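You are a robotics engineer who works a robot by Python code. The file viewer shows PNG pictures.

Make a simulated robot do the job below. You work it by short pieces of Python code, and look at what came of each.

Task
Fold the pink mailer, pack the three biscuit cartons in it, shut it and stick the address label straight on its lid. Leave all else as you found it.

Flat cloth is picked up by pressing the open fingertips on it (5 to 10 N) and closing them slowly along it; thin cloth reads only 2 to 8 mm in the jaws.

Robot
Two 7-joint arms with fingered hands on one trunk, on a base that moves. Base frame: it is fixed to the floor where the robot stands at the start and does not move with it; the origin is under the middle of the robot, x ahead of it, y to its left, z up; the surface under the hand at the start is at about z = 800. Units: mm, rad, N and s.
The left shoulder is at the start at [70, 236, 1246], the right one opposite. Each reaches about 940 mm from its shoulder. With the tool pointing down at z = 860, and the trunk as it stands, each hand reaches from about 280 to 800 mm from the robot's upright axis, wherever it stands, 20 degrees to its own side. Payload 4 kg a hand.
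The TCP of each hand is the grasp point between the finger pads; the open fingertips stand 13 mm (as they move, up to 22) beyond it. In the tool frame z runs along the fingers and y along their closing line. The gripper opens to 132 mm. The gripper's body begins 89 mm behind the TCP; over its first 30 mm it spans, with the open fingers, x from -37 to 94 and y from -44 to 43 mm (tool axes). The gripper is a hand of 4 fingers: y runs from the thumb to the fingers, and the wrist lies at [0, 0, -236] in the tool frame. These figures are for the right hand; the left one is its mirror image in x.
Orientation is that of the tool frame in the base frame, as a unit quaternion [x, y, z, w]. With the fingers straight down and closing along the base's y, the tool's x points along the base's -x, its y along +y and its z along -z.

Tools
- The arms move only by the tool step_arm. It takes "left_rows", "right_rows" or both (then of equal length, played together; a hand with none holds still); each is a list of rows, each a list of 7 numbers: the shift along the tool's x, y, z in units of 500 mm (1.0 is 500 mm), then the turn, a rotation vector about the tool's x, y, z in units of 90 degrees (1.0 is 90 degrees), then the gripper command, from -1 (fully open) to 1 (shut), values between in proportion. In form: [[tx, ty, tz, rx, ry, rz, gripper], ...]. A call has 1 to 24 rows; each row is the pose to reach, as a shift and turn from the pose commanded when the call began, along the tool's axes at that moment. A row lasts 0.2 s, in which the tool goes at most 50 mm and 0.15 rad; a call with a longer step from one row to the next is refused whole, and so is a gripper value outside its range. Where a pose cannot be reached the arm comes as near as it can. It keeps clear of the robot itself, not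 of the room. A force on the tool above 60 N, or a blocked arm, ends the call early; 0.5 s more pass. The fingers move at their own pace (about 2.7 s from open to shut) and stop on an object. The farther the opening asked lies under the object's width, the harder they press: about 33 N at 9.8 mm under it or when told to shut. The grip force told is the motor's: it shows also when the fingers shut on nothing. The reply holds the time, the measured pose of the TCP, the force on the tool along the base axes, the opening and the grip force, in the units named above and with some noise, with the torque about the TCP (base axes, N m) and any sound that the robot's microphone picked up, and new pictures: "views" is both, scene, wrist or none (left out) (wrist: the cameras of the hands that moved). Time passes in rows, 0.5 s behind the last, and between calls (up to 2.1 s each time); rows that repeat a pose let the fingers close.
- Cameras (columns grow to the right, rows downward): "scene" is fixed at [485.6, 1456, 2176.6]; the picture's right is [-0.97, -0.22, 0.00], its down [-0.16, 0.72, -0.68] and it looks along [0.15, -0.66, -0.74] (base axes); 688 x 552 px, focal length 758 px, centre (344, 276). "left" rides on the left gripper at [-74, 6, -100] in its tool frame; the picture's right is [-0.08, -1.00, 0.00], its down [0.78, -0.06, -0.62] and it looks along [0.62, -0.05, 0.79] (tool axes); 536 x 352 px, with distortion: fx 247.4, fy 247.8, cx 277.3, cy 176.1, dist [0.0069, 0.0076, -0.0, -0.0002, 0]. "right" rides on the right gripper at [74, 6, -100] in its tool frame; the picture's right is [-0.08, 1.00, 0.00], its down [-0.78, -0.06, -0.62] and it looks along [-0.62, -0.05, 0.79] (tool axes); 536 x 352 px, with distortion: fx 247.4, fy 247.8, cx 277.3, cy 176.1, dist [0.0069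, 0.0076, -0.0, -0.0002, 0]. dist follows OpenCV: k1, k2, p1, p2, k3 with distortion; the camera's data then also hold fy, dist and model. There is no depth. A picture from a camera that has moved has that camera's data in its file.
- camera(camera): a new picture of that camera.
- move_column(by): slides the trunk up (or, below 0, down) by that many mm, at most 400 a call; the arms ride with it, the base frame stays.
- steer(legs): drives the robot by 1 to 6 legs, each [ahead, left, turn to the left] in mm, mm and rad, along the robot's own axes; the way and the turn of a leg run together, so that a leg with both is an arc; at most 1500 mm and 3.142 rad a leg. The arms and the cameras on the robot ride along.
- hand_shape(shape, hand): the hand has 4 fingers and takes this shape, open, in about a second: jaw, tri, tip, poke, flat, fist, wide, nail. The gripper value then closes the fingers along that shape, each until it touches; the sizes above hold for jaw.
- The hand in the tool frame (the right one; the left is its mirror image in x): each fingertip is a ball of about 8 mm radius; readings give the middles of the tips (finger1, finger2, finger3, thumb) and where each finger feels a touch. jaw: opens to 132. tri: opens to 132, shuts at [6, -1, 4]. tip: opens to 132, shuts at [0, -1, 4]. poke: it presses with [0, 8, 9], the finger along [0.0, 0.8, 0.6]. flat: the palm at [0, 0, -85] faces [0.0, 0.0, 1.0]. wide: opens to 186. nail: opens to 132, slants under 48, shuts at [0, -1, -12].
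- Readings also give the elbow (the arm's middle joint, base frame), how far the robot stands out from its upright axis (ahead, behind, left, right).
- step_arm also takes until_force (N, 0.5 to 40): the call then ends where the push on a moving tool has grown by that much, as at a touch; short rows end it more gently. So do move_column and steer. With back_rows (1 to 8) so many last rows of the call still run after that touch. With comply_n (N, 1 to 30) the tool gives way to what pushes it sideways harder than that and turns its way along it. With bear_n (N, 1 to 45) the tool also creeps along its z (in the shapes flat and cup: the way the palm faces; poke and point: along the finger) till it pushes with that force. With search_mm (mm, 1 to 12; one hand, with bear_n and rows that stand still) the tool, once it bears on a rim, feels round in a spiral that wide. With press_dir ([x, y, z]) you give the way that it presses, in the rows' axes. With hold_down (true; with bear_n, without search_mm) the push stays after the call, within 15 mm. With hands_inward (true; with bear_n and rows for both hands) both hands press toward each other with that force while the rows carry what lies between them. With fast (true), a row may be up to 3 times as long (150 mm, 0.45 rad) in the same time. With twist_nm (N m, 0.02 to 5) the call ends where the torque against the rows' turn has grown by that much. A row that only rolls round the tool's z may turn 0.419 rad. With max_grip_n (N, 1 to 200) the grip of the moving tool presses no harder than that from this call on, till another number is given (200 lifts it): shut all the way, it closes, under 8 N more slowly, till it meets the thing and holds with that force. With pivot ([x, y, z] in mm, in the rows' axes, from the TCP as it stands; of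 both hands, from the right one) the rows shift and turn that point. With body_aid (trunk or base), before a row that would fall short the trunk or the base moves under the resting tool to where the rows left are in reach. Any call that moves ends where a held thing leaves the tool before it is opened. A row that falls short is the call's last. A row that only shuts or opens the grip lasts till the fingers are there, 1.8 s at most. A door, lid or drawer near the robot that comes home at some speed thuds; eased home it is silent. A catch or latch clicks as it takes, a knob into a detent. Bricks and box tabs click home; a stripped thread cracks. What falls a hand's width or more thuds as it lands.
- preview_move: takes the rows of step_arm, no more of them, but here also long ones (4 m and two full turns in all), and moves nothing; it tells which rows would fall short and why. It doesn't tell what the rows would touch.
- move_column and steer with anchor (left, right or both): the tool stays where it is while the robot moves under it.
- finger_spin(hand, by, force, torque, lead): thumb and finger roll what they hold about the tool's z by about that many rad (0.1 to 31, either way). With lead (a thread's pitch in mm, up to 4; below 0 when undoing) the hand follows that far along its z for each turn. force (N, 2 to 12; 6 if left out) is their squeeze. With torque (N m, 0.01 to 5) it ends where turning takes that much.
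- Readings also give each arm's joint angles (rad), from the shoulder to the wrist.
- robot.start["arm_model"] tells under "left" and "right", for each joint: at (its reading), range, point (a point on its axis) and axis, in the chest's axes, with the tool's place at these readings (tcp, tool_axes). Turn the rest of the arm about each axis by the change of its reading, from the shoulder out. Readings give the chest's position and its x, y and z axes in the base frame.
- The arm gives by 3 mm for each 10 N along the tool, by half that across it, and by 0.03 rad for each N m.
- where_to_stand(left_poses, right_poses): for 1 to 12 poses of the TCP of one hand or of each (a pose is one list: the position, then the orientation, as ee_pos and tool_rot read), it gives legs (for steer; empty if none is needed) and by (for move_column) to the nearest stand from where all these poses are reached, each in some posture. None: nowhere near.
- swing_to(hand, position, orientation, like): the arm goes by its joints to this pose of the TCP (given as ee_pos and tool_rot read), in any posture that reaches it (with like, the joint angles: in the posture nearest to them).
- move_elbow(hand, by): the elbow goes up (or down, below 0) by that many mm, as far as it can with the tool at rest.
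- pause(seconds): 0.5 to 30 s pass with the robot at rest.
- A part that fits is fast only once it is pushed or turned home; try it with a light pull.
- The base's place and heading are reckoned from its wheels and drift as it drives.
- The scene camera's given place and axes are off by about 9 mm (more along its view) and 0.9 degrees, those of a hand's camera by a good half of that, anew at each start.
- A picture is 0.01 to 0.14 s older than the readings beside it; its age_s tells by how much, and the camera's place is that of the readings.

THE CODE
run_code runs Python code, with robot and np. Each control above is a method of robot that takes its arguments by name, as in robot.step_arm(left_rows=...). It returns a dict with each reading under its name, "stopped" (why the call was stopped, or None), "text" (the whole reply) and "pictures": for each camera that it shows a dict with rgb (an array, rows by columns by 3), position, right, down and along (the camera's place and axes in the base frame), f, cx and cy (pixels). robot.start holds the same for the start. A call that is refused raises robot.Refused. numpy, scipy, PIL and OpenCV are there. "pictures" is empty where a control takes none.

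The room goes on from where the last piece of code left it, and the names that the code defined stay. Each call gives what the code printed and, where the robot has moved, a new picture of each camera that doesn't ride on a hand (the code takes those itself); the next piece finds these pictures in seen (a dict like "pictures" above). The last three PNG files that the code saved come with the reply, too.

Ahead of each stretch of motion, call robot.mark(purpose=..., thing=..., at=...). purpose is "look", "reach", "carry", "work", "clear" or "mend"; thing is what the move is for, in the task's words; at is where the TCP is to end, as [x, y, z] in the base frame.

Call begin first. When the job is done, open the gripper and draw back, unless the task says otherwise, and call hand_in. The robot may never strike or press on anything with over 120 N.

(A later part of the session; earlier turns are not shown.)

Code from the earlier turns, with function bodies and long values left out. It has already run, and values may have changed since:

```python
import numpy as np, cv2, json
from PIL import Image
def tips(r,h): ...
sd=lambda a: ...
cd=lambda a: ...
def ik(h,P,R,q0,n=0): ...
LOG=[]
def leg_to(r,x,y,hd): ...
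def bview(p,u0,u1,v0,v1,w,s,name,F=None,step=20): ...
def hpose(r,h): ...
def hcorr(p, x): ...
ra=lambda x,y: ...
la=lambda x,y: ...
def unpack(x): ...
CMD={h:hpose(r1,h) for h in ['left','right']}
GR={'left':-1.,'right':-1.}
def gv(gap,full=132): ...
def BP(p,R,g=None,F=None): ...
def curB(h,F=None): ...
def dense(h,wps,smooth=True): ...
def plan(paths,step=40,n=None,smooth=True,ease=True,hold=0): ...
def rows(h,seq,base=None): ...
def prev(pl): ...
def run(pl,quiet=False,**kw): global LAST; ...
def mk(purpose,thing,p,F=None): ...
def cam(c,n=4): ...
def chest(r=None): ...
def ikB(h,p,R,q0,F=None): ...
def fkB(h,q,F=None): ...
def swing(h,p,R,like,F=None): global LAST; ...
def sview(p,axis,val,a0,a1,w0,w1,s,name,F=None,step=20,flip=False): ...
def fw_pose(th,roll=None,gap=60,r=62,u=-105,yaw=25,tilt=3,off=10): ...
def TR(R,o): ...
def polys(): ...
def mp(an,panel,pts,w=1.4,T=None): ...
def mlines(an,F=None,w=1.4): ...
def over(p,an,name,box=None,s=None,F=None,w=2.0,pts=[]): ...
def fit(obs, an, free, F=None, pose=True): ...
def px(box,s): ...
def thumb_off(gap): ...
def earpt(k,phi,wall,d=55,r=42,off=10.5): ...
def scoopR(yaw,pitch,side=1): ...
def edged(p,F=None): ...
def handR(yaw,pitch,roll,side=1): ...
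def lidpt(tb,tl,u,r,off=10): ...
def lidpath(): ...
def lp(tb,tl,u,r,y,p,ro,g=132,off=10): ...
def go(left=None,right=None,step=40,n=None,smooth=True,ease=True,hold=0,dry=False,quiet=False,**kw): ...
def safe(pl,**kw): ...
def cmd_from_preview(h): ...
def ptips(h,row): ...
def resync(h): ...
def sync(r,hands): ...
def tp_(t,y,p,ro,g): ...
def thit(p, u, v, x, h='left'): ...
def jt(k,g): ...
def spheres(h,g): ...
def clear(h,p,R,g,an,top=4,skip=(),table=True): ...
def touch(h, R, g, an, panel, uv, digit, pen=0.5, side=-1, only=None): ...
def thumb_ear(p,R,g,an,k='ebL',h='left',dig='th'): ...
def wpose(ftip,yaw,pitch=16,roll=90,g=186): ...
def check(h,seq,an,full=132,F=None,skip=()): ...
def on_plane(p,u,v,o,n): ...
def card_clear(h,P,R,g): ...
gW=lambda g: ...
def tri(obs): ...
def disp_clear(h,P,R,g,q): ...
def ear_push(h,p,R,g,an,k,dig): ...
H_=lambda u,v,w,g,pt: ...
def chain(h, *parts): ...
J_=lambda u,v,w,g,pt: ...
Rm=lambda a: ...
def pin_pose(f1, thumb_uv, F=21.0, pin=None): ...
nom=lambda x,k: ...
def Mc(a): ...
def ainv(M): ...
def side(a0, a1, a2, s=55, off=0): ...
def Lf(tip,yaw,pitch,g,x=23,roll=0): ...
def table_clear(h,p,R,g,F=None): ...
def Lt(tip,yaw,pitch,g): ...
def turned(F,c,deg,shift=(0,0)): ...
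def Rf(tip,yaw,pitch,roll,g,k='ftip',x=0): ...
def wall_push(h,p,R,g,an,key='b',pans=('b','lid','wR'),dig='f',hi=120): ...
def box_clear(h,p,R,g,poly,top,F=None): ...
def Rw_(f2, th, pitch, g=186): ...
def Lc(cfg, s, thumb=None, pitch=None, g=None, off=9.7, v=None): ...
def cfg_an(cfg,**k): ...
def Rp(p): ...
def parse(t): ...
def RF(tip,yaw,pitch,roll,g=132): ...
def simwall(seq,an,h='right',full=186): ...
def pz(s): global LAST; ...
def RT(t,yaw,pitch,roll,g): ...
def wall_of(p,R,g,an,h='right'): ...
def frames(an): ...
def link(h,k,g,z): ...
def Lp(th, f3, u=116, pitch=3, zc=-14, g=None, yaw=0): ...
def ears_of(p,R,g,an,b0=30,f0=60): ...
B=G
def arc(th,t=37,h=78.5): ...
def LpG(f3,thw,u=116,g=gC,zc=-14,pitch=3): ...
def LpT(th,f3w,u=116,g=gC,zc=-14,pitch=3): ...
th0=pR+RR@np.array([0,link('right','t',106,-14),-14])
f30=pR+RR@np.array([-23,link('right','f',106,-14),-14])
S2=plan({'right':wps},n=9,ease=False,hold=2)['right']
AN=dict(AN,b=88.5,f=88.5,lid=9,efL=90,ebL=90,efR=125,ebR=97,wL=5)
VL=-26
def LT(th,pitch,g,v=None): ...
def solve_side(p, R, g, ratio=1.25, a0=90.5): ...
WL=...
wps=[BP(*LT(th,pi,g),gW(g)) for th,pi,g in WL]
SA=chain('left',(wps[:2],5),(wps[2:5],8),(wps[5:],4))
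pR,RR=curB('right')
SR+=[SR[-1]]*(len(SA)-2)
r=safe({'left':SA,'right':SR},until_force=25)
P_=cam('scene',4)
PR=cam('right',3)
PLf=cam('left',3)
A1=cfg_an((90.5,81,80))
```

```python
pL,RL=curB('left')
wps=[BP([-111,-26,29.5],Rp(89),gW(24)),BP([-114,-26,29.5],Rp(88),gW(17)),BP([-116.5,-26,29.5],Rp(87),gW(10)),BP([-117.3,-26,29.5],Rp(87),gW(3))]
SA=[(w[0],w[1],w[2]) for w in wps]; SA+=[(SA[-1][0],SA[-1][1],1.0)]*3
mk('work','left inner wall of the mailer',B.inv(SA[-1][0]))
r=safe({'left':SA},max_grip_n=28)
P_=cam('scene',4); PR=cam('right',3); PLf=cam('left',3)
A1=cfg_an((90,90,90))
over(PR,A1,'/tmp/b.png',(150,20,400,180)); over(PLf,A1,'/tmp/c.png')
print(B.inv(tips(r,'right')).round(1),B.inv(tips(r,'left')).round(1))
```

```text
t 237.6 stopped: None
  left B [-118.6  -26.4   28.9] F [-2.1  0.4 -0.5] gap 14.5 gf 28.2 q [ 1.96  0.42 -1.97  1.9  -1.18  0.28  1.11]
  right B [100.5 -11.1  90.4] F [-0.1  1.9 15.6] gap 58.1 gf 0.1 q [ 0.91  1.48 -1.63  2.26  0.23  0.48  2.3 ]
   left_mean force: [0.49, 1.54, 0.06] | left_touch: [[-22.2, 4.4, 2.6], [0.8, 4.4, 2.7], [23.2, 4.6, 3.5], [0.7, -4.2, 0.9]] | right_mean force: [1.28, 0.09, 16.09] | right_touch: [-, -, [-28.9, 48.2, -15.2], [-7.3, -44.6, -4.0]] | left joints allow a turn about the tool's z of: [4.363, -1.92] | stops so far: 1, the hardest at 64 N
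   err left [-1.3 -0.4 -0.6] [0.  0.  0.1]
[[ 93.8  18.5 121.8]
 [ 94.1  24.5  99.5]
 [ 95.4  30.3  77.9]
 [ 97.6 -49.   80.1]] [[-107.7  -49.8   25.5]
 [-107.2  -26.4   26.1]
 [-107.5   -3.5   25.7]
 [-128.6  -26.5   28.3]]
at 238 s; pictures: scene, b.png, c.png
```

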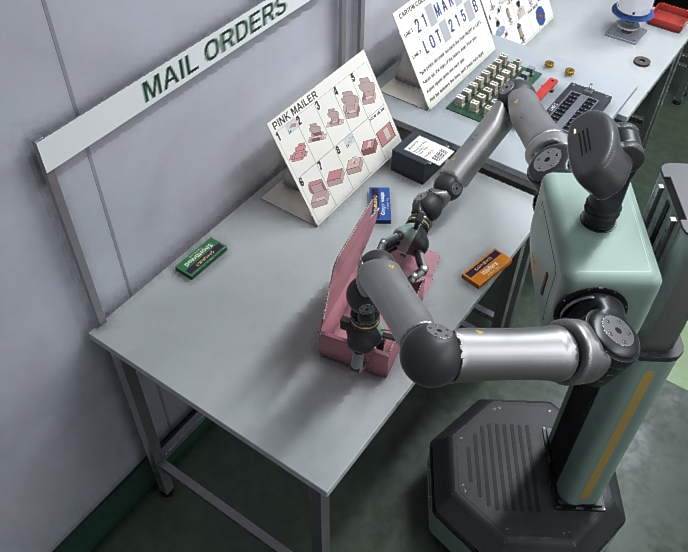

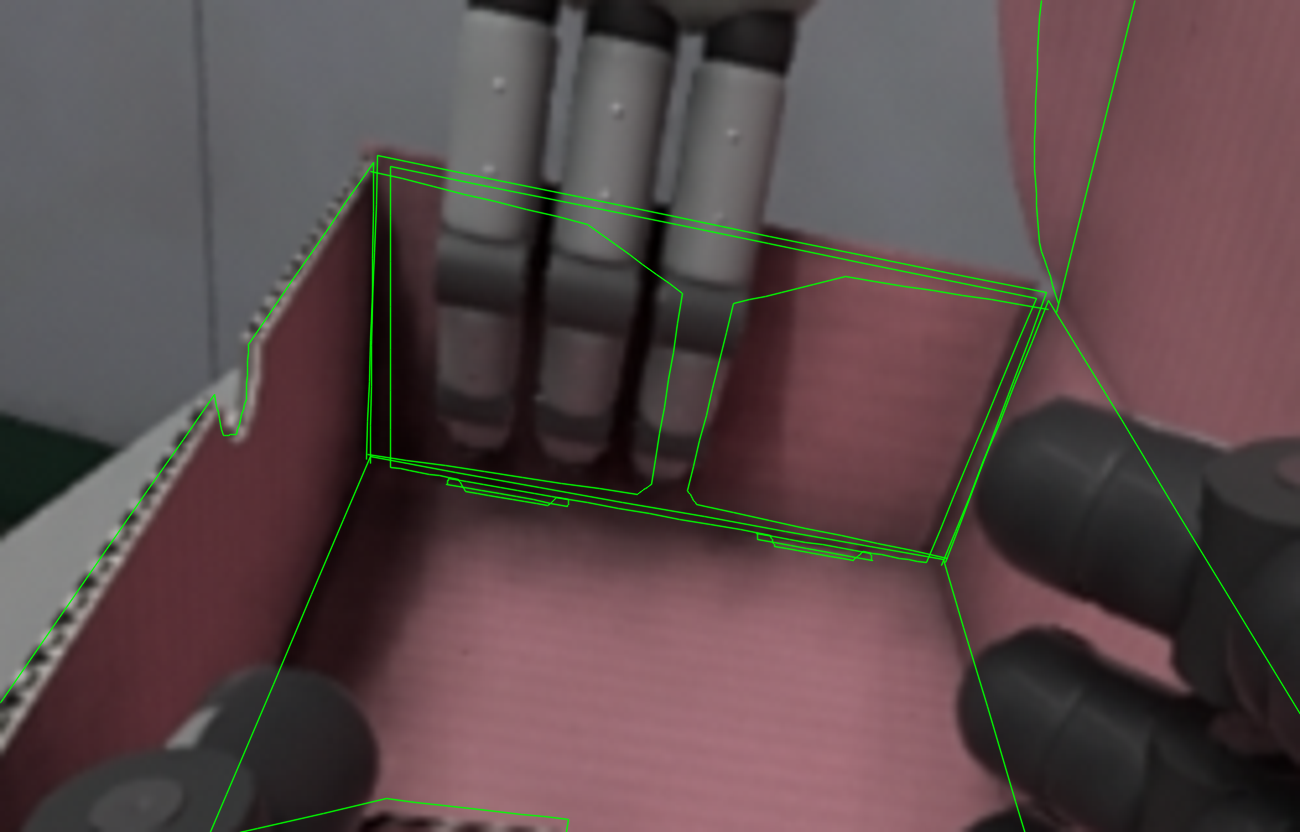

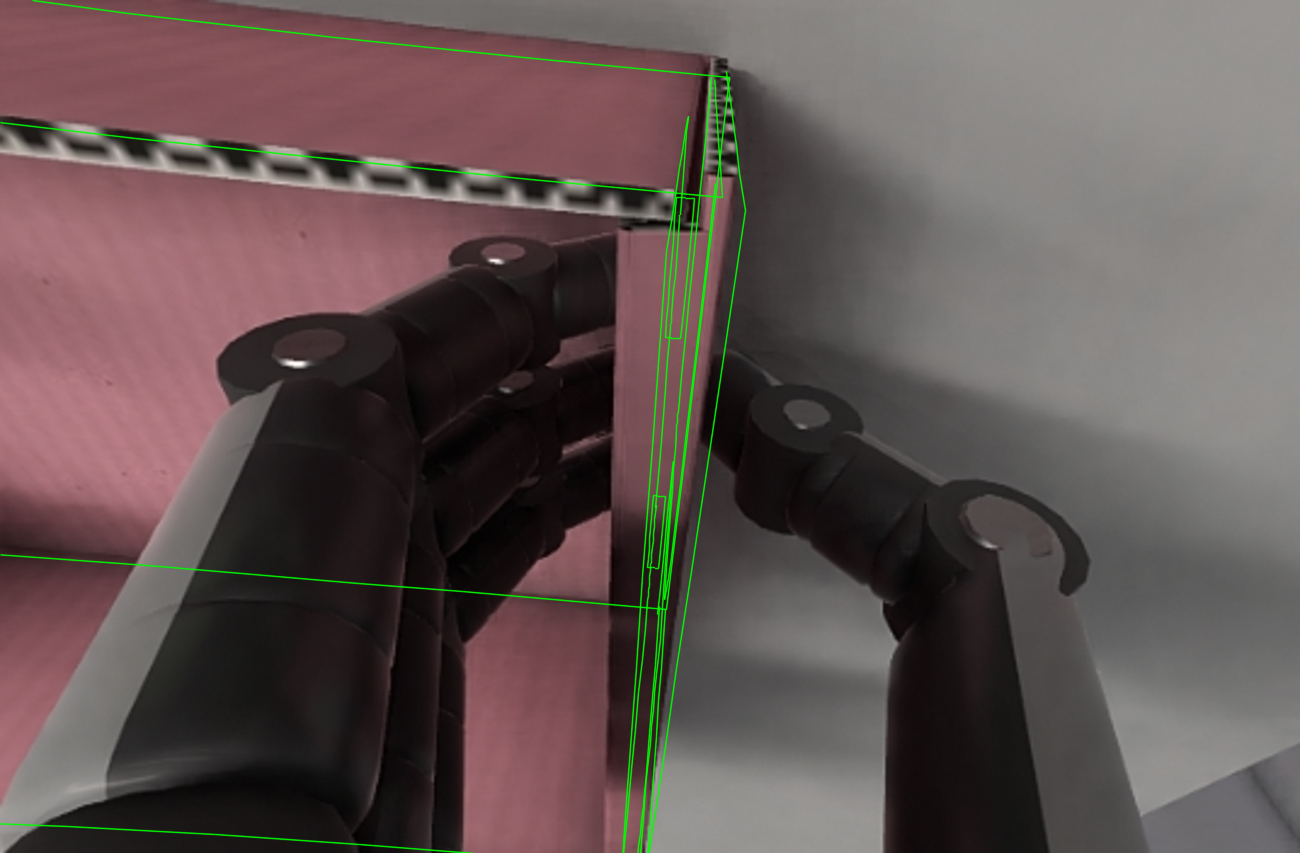

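```python
SA=plan({'left':[BP([-117.3,-26,25.5],Rp(94),1.0)]},n=5,ease=False,hold=1)['left']
r=safe({'left':SA},until_force=25)
print(r['text'].split('\n')[-4:])
PR=cam('right',3); PLf=cam('left',3)
over(PR,A1,'/tmp/b.png',(150,20,400,180)); over(PLf,A1,'/tmp/c.png')
print(B.inv(tips(r,'left')).round(1))
```

```text
t 239.3 stopped: None
  left B [-117.5  -26.2   26.4] F [-1.8 -1.2  5.8] gap 14.3 gf 28.4 q [ 1.97  0.32 -1.98  1.89 -1.25  0.25  1.17]
  right B [100.7 -11.3  90.2] F [-1.3  1.4 14.5] gap 57.3 gf 0.1 q [ 0.91  1.48 -1.63  2.26  0.23  0.48  2.3 ]
   left_touch: [[-23.2, 5.3, 3.5], [-0.3, 5.0, 3.2], [22.9, 5.3, 3.5], [-0.1, -5.3, 0.7]] | right_touch: [-, -, [-28.6, 48.0, -16.7], [-6.9, -44.0, -4.6]] | left joints allow a turn about the tool's z of: [4.363, -1.745] | stops so far: 1, the hardest at 64 N
   err left [-0.2 -0.2  0.9] [-0.1 -0.1  0.3]
['stands out: [522.0, 288.0, 386.0, 651.0]', 'chest position: [189.5, 311.2, 1110.5]', 'chest axes: [[0.9847, 0.1743, -0.0016], [-0.1743, 0.9847, 0.0007], [0.0017, -0.0004, 1.0]]', 'stops so far: 1, the hardest at 64 N']
[[-107.   -49.5   21.8]
 [-106.6  -26.1   22.2]
 [-107.    -3.2   21.8]
 [-127.6  -26.6   26.2]]
at 239 s; pictures: scene, b.png, c.png
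```

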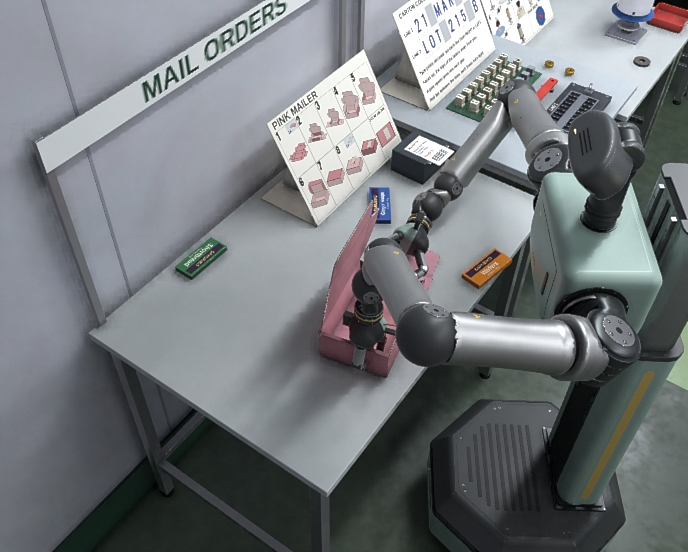

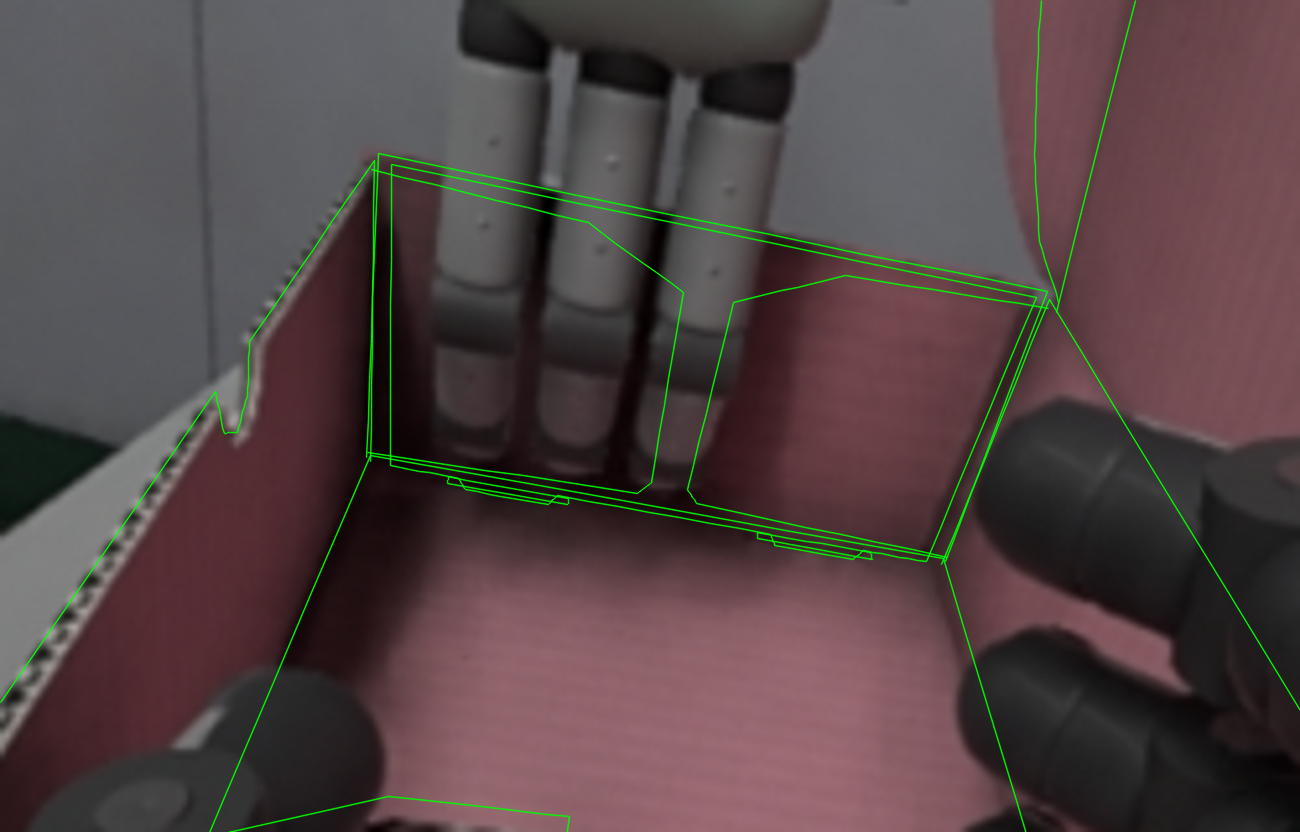

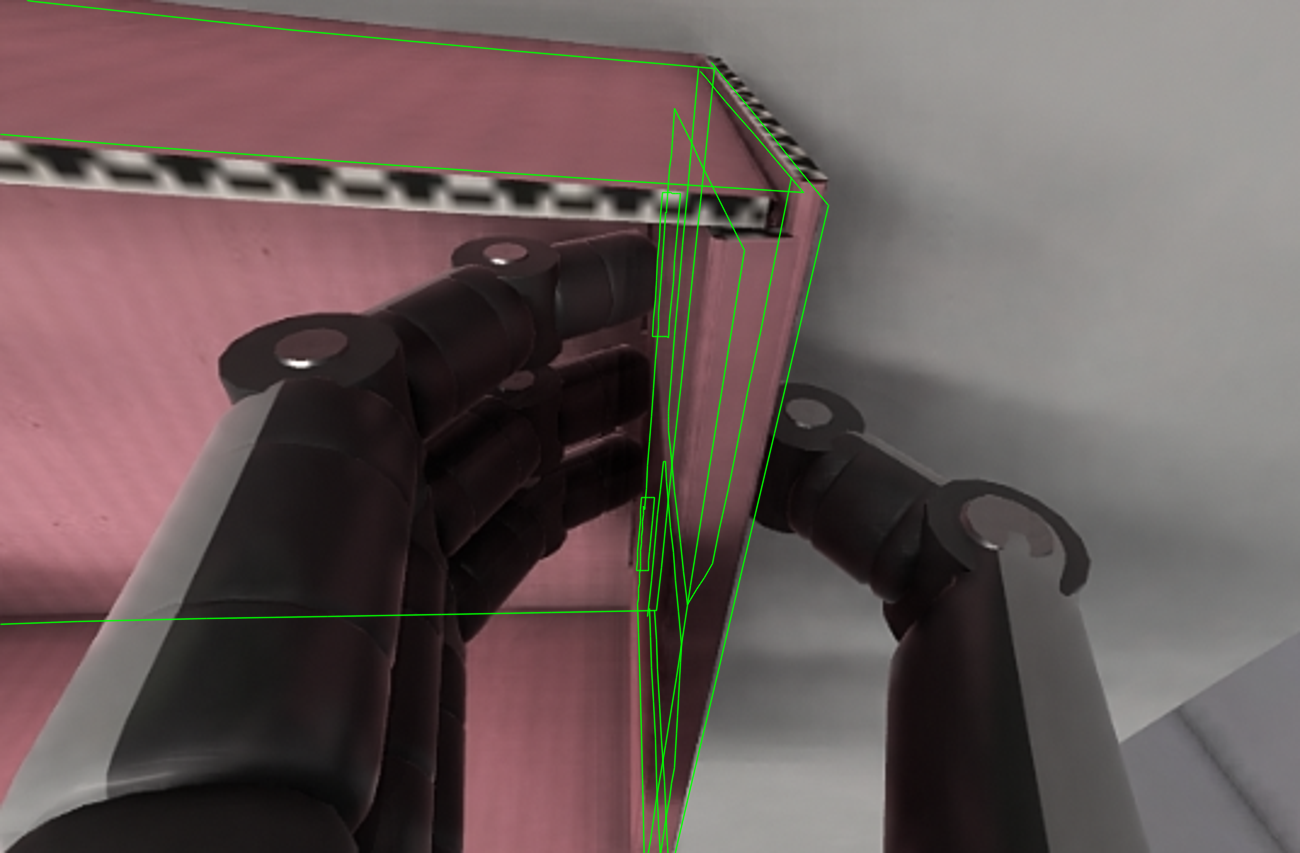

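```python
print([(parse(t).get('clock'),[l for l in t.split('\n') if any(k in l.lower() for k in ('sound','click','thud','heard','hear'))]) for t in LOG if any(k in t.lower() for k in ('sound','click','thud','heard','hear'))])
print(r.keys())
PLf=cam('left',12); PR=cam('right',12)
def enh(p,box,s,name,gain=2.5,gamma=0.7):
    im=np.array(Image.fromarray(p['rgb']).crop(box).resize((int((box[2]-box[0])*s),int((box[3]-box[1])*s)),Image.BICUBIC)).astype(float)
    im=np.clip(im*gain/255,0,1)**gamma*255; Image.fromarray(im.astype(np.uint8)).save(name)
enh(PLf,(220,10,370,270),4.5,'/tmp/a.png',1.6)
enh(PR,(205,35,365,140),8,'/tmp/b.png',1.7)
```

```text
[]
dict_keys(['stopped', 'text', 'clock', 'left_ee_pos', 'left_tool_rot', 'left_contact_force', 'left_moment', 'left_finger_gap', 'left_finger_force', 'left_shape', 'left_fingertips', 'left_touch', 'left_joint angles', 'left_elbow', 'right_ee_pos', 'right_tool_rot', 'right_contact_force', 'right_moment', 'right_finger_gap', 'right_finger_force', 'right_shape', 'right_fingertips', 'right_touch', 'right_joint angles', 'right_elbow', "left joints allow a turn about the tool's z of", 'trunk travel left (down, up)', 'robot x, y, heading', 'stands out', 'chest position', 'chest axes', 'stops so far', 'pictures'])
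at 239 s; pictures: a.png, b.png
```

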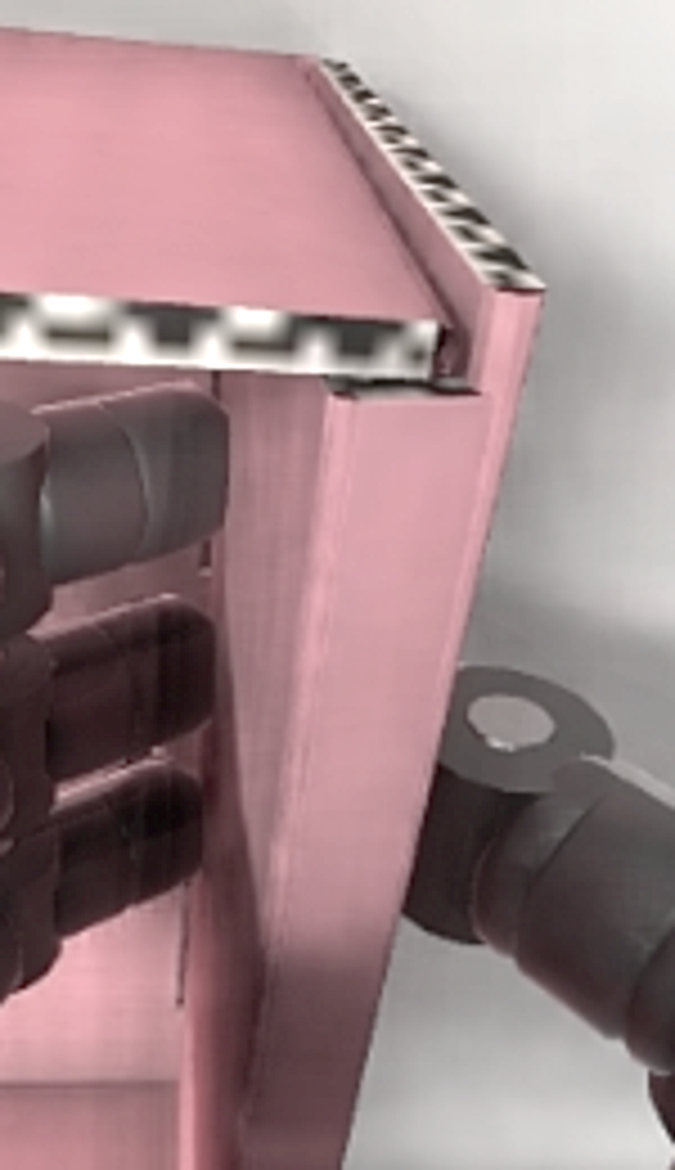

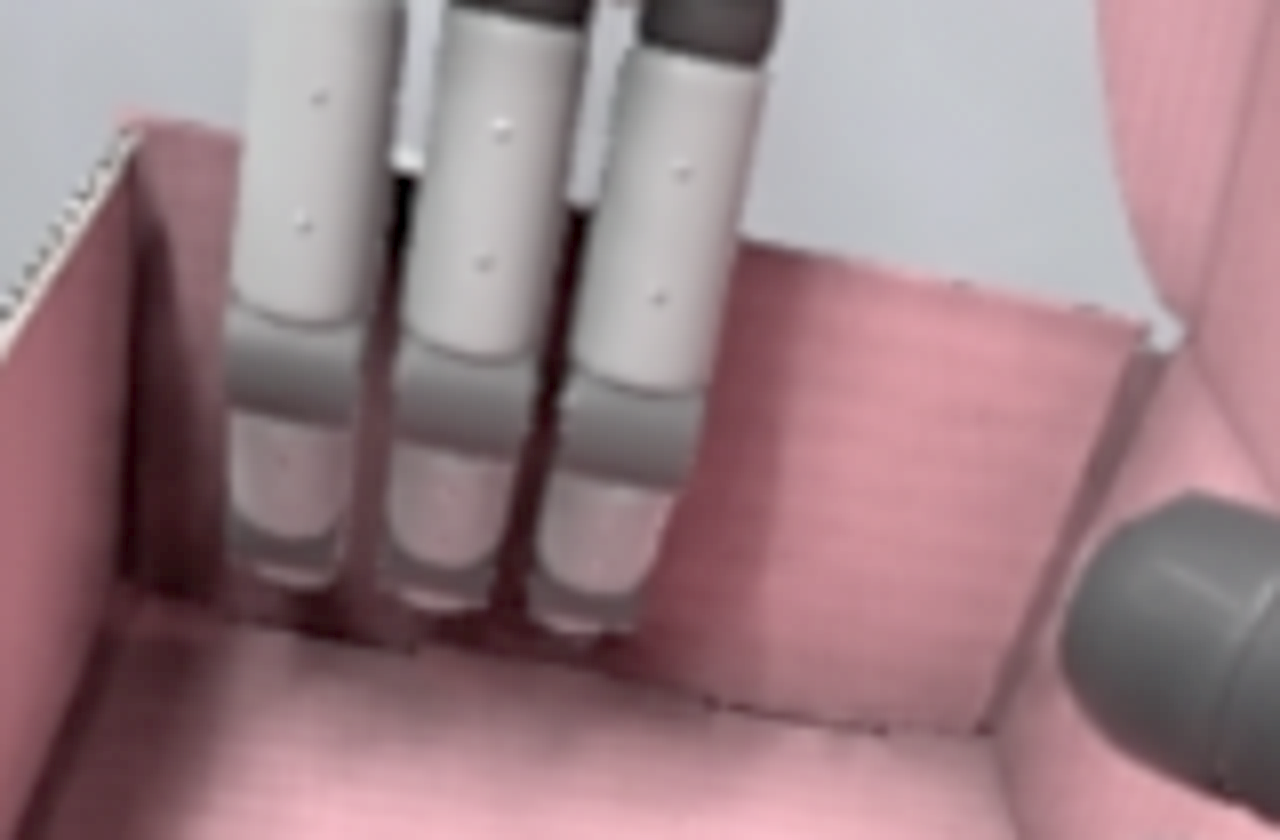

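```python
SA=plan({'left':[BP([-117.8,-26,18.5],Rp(97),1.0)]},n=7,ease=False,hold=1)['left']
r=safe({'left':SA},until_force=24)
print([l for l in r['text'].split('\n') if any(k in l.lower() for k in ('sound','click','hear','moment'))])
PLf=cam('left',8); PR=cam('right',8)
enh(PLf,(220,10,400,270),4.5,'/tmp/a.png',1.6)
enh(PR,(205,35,365,140),8,'/tmp/b.png',1.7)
print(B.inv(tips(r,'left')).round(1))
```

```text
t 241.1 stopped: None
  left B [-117.5  -25.7   24.8] F [ 0.5 -2.5 17.6] gap 15.0 gf 28.7 q [ 2.02  0.26 -2.05  1.89 -1.21  0.26  1.21]
  right B [ 99.  -12.1  89.7] F [-0.5  2.1 14.8] gap 57.5 gf 0.0 q [ 0.9   1.48 -1.63  2.26  0.23  0.48  2.3 ]
   left_touch: [[-23.5, 4.9, 3.8], [-0.3, 5.5, 3.0], [23.0, 4.6, 3.3], [-0.1, -4.8, -0.4]] | right_touch: [-, -, [-30.1, 48.2, -16.0], [-6.8, -44.5, -4.3]] | left joints allow a turn about the tool's z of: [4.363, -1.745] | stops so far: 1, the hardest at 64 N
   err left [0.3 0.3 6.3] [ 0.2 -0.3  0.1]
['left_moment: [-0.12, 0.05, 0.06]', 'right_moment: [-0.11, 0.08, 0.0]']
[[-107.7  -48.2   20.4]
 [-108.4  -25.7   21.1]
 [-107.1   -3.1   20.8]
 [-127.6  -26.2   25.1]]
at 241 s; pictures: scene, a.png, b.png
```

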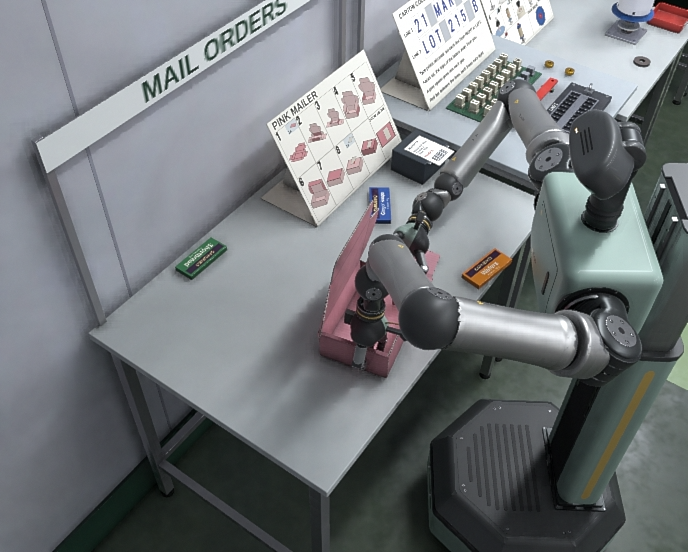

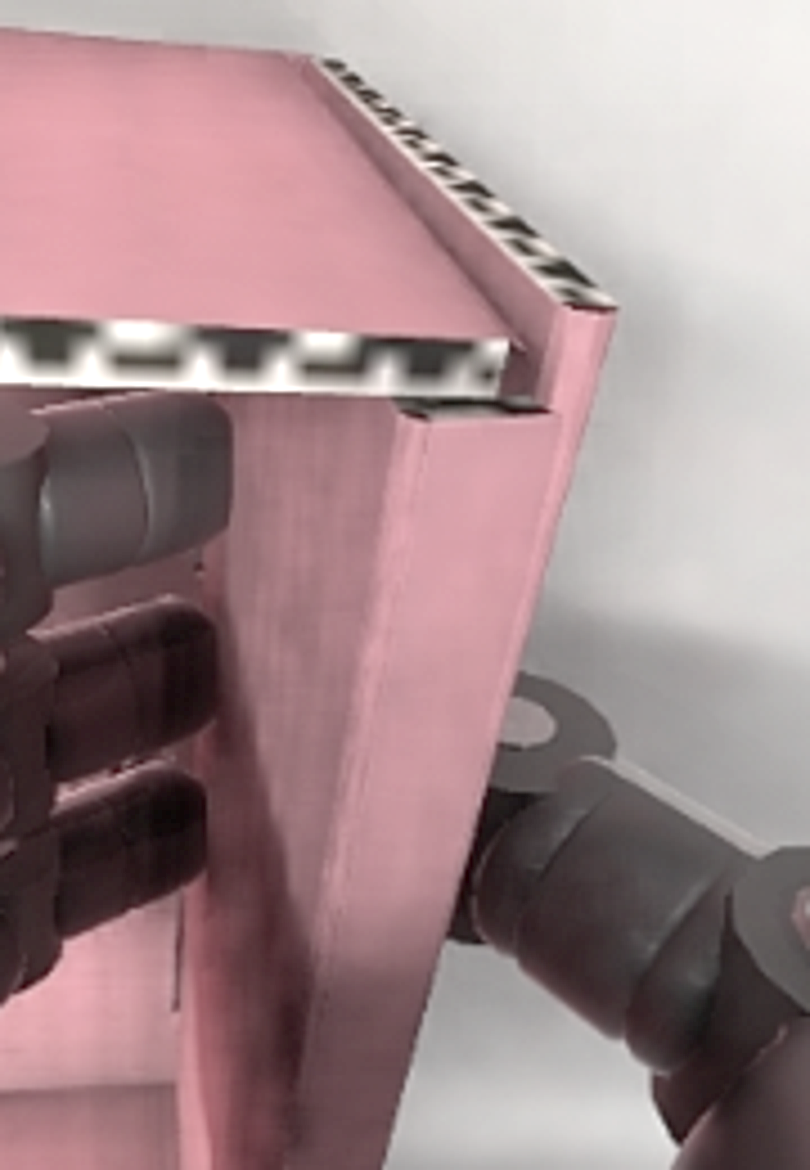

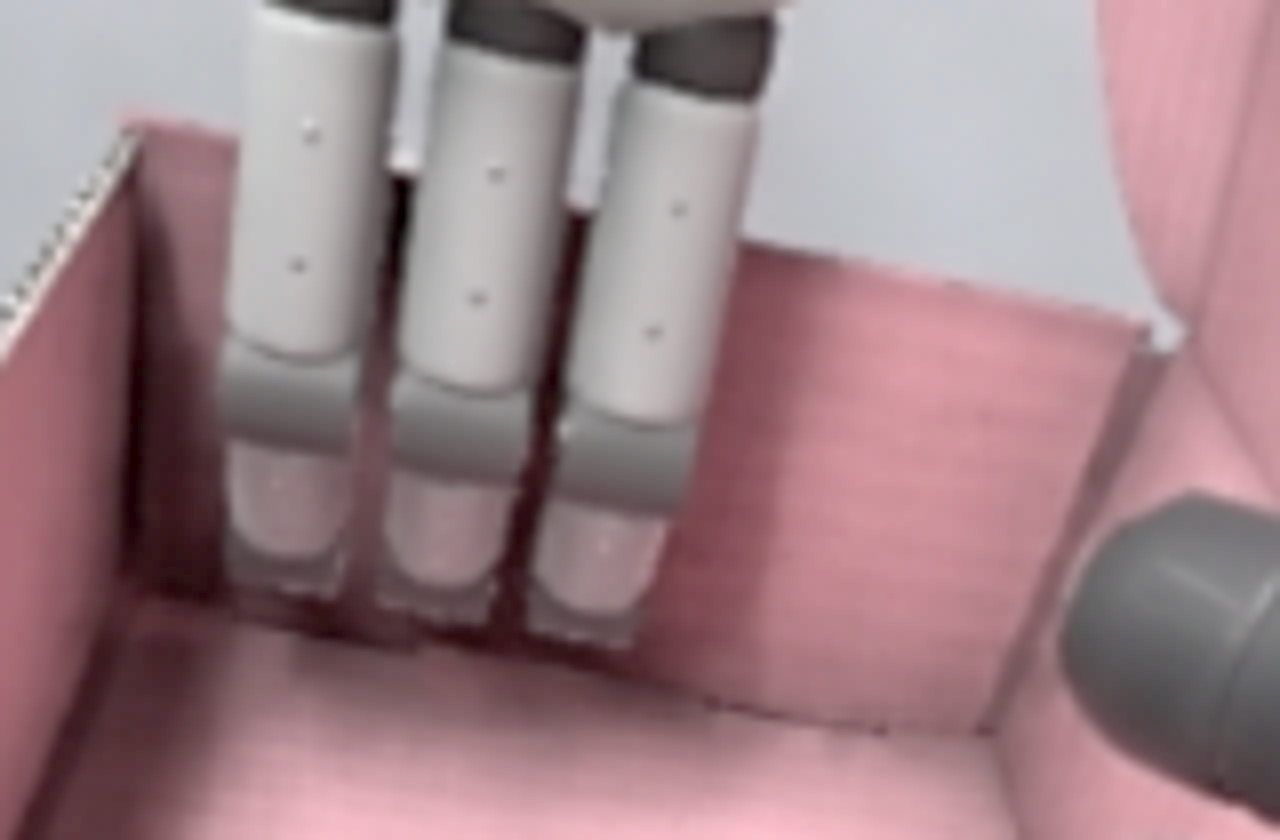

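```python
SA=plan({'left':[BP([-118.2,-26,11.5],Rp(101),1.0)]},n=6,ease=False,hold=1)['left']
r=safe({'left':SA},until_force=22)
print([l for l in r['text'].split('\n') if any(k in l.lower() for k in ('sound','click','hear','moment'))])
PLf=cam('left',8); PR=cam('right',8)
enh(PLf,(220,10,400,270),4.5,'/tmp/a.png',1.6)
enh(PR,(205,35,365,140),8,'/tmp/b.png',1.7)
print(B.inv(tips(r,'left')).round(1))
```

```text
t 242.7 stopped: None
  left B [-116.1  -25.3   22.7] F [ 1.6 -5.  27.9] gap 15.7 gf 27.5 q [ 2.02  0.19 -2.06  1.87 -1.25  0.25  1.24]
  right B [ 99.2 -11.9  89.8] F [-1.4  2.6 13.6] gap 57.3 gf 0.1 q [ 0.9   1.48 -1.63  2.26  0.23  0.48  2.3 ]
   left_touch: [[-22.2, 4.2, 3.0], [-0.2, 3.4, 2.9], [23.1, 4.9, 2.5], [0.1, -6.5, -0.7]] | right_touch: [-, -, [-29.1, 47.8, -14.6], [-7.6, -44.2, -4.8]] | left joints allow a turn about the tool's z of: [4.363, -1.745] | heard: click, click | stops so far: 1, the hardest at 64 N
   err left [ 2.1  0.7 11.2] [ 0.1 -0.2  0.2]
['left_moment: [-0.12, 0.07, 0.05]', 'right_moment: [-0.1, 0.12, -0.05]', 'heard: click, click']
[[-107.5  -48.2   19.4]
 [-107.9  -25.    19. ]
 [-107.3   -2.4   18.7]
 [-128.   -24.9   24.4]]
at 243 s; pictures: scene, a.png, b.png
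```

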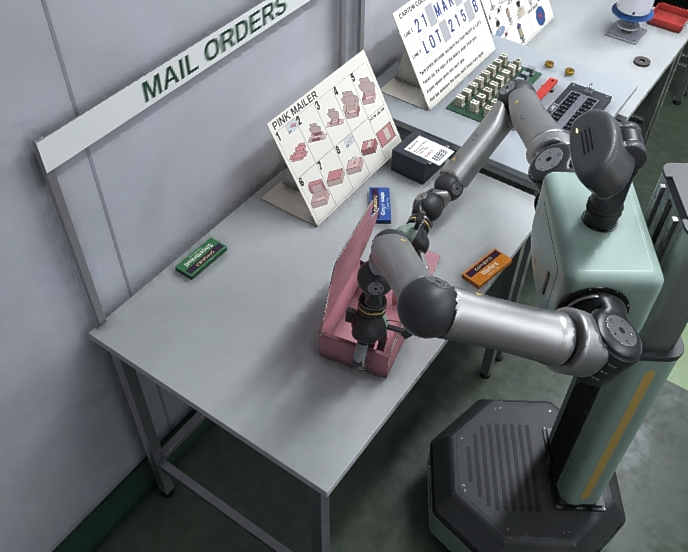

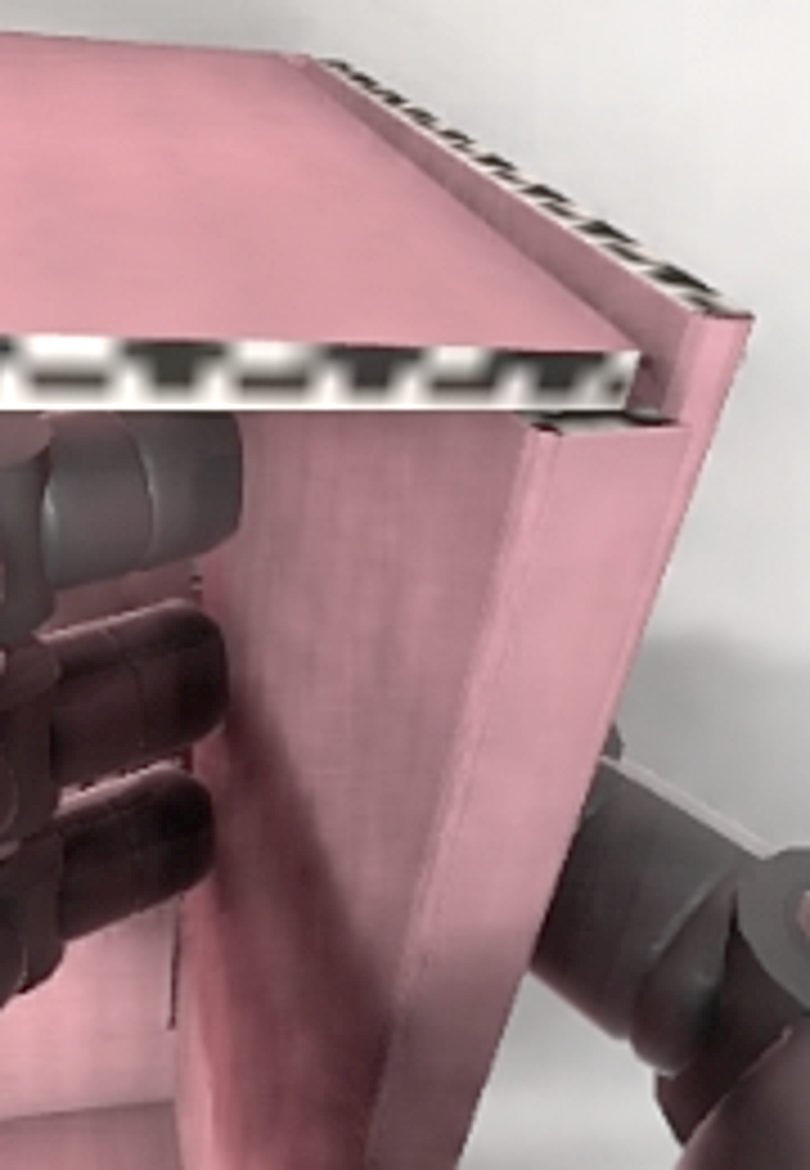

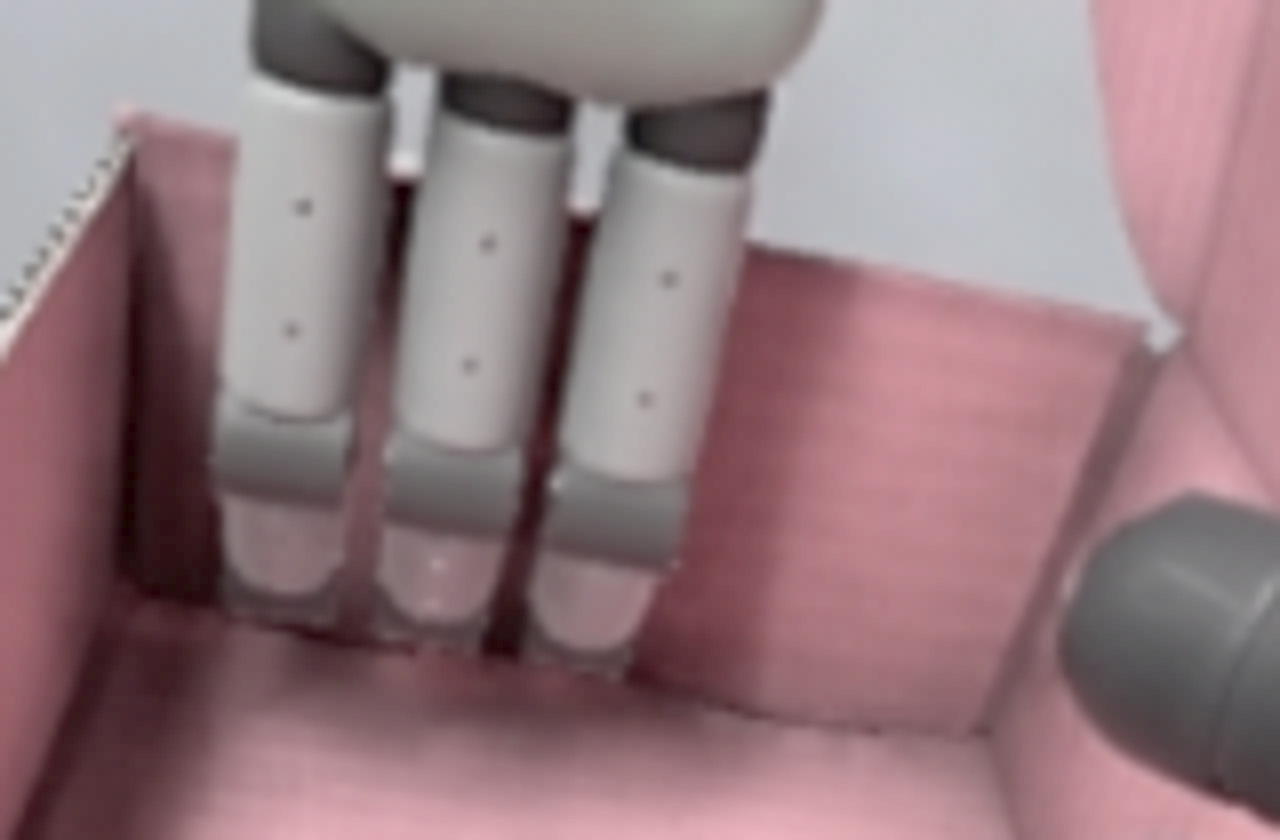

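```python
AN=dict(AN,oL=90,iL=180)
s1=plan({'left':[BP([-118,-26,24],Rp(99),1.0)]},n=2,ease=False)['left']
SA=s1+[(s1[-1][0],s1[-1][1],gW(24))]
c_,g_=CMD['left'],GR['left']; CMD['left']=SA[-1][:2]; GR['left']=gW(24)
SA+=plan({'left':[BP([-117.8,-15,29],Rp(98),gW(24)),BP([-117.6,28,29],Rp(96),gW(24))]},n=5)['left']; CMD['left'],GR['left']=c_,g_
mk('reach','left side wall of the mailer',[-117.6,28,29])
r=safe({'left':SA})
P_=cam('scene',4); PR=cam('right',3); PLf=cam('left',3)
A1=dict(AN,lid=-3)
over(P_,A1,'/tmp/a.png',(260,170,500,420)); over(PR,A1,'/tmp/b.png'); over(PLf,A1,'/tmp/c.png')
print(B.inv(tips(r,'left')).round(1))
```

```text
t 245.7 stopped: None
  left B [-118.9   28.8   26.9] F [-0.2  0.2 -0.1] gap 24.6 gf 0.1 q [ 1.99  0.18 -2.07  1.66 -1.22  0.32  1.07]
  right B [ 98.9 -12.2  89.6] F [ 0.4  1.5 14.9] gap 57.2 gf 0.1 q [ 0.91  1.48 -1.63  2.26  0.23  0.48  2.3 ]
   right_touch: [-, -, [-29.1, 47.6, -16.5], [-6.6, -44.0, -3.7]] | left joints allow a turn about the tool's z of: [4.363, -1.92] | stops so far: 1, the hardest at 64 N
   err left [-1.3  0.8 -2.1] [ 0.2  0.2 -0.1]
[[ -99.8    5.2   19.5]
 [-100.2   28.8   20.3]
 [ -99.9   51.3   20.2]
 [-140.3   29.4   26. ]]
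at 246 s; pictures: scene, a.png, b.png, c.png
```

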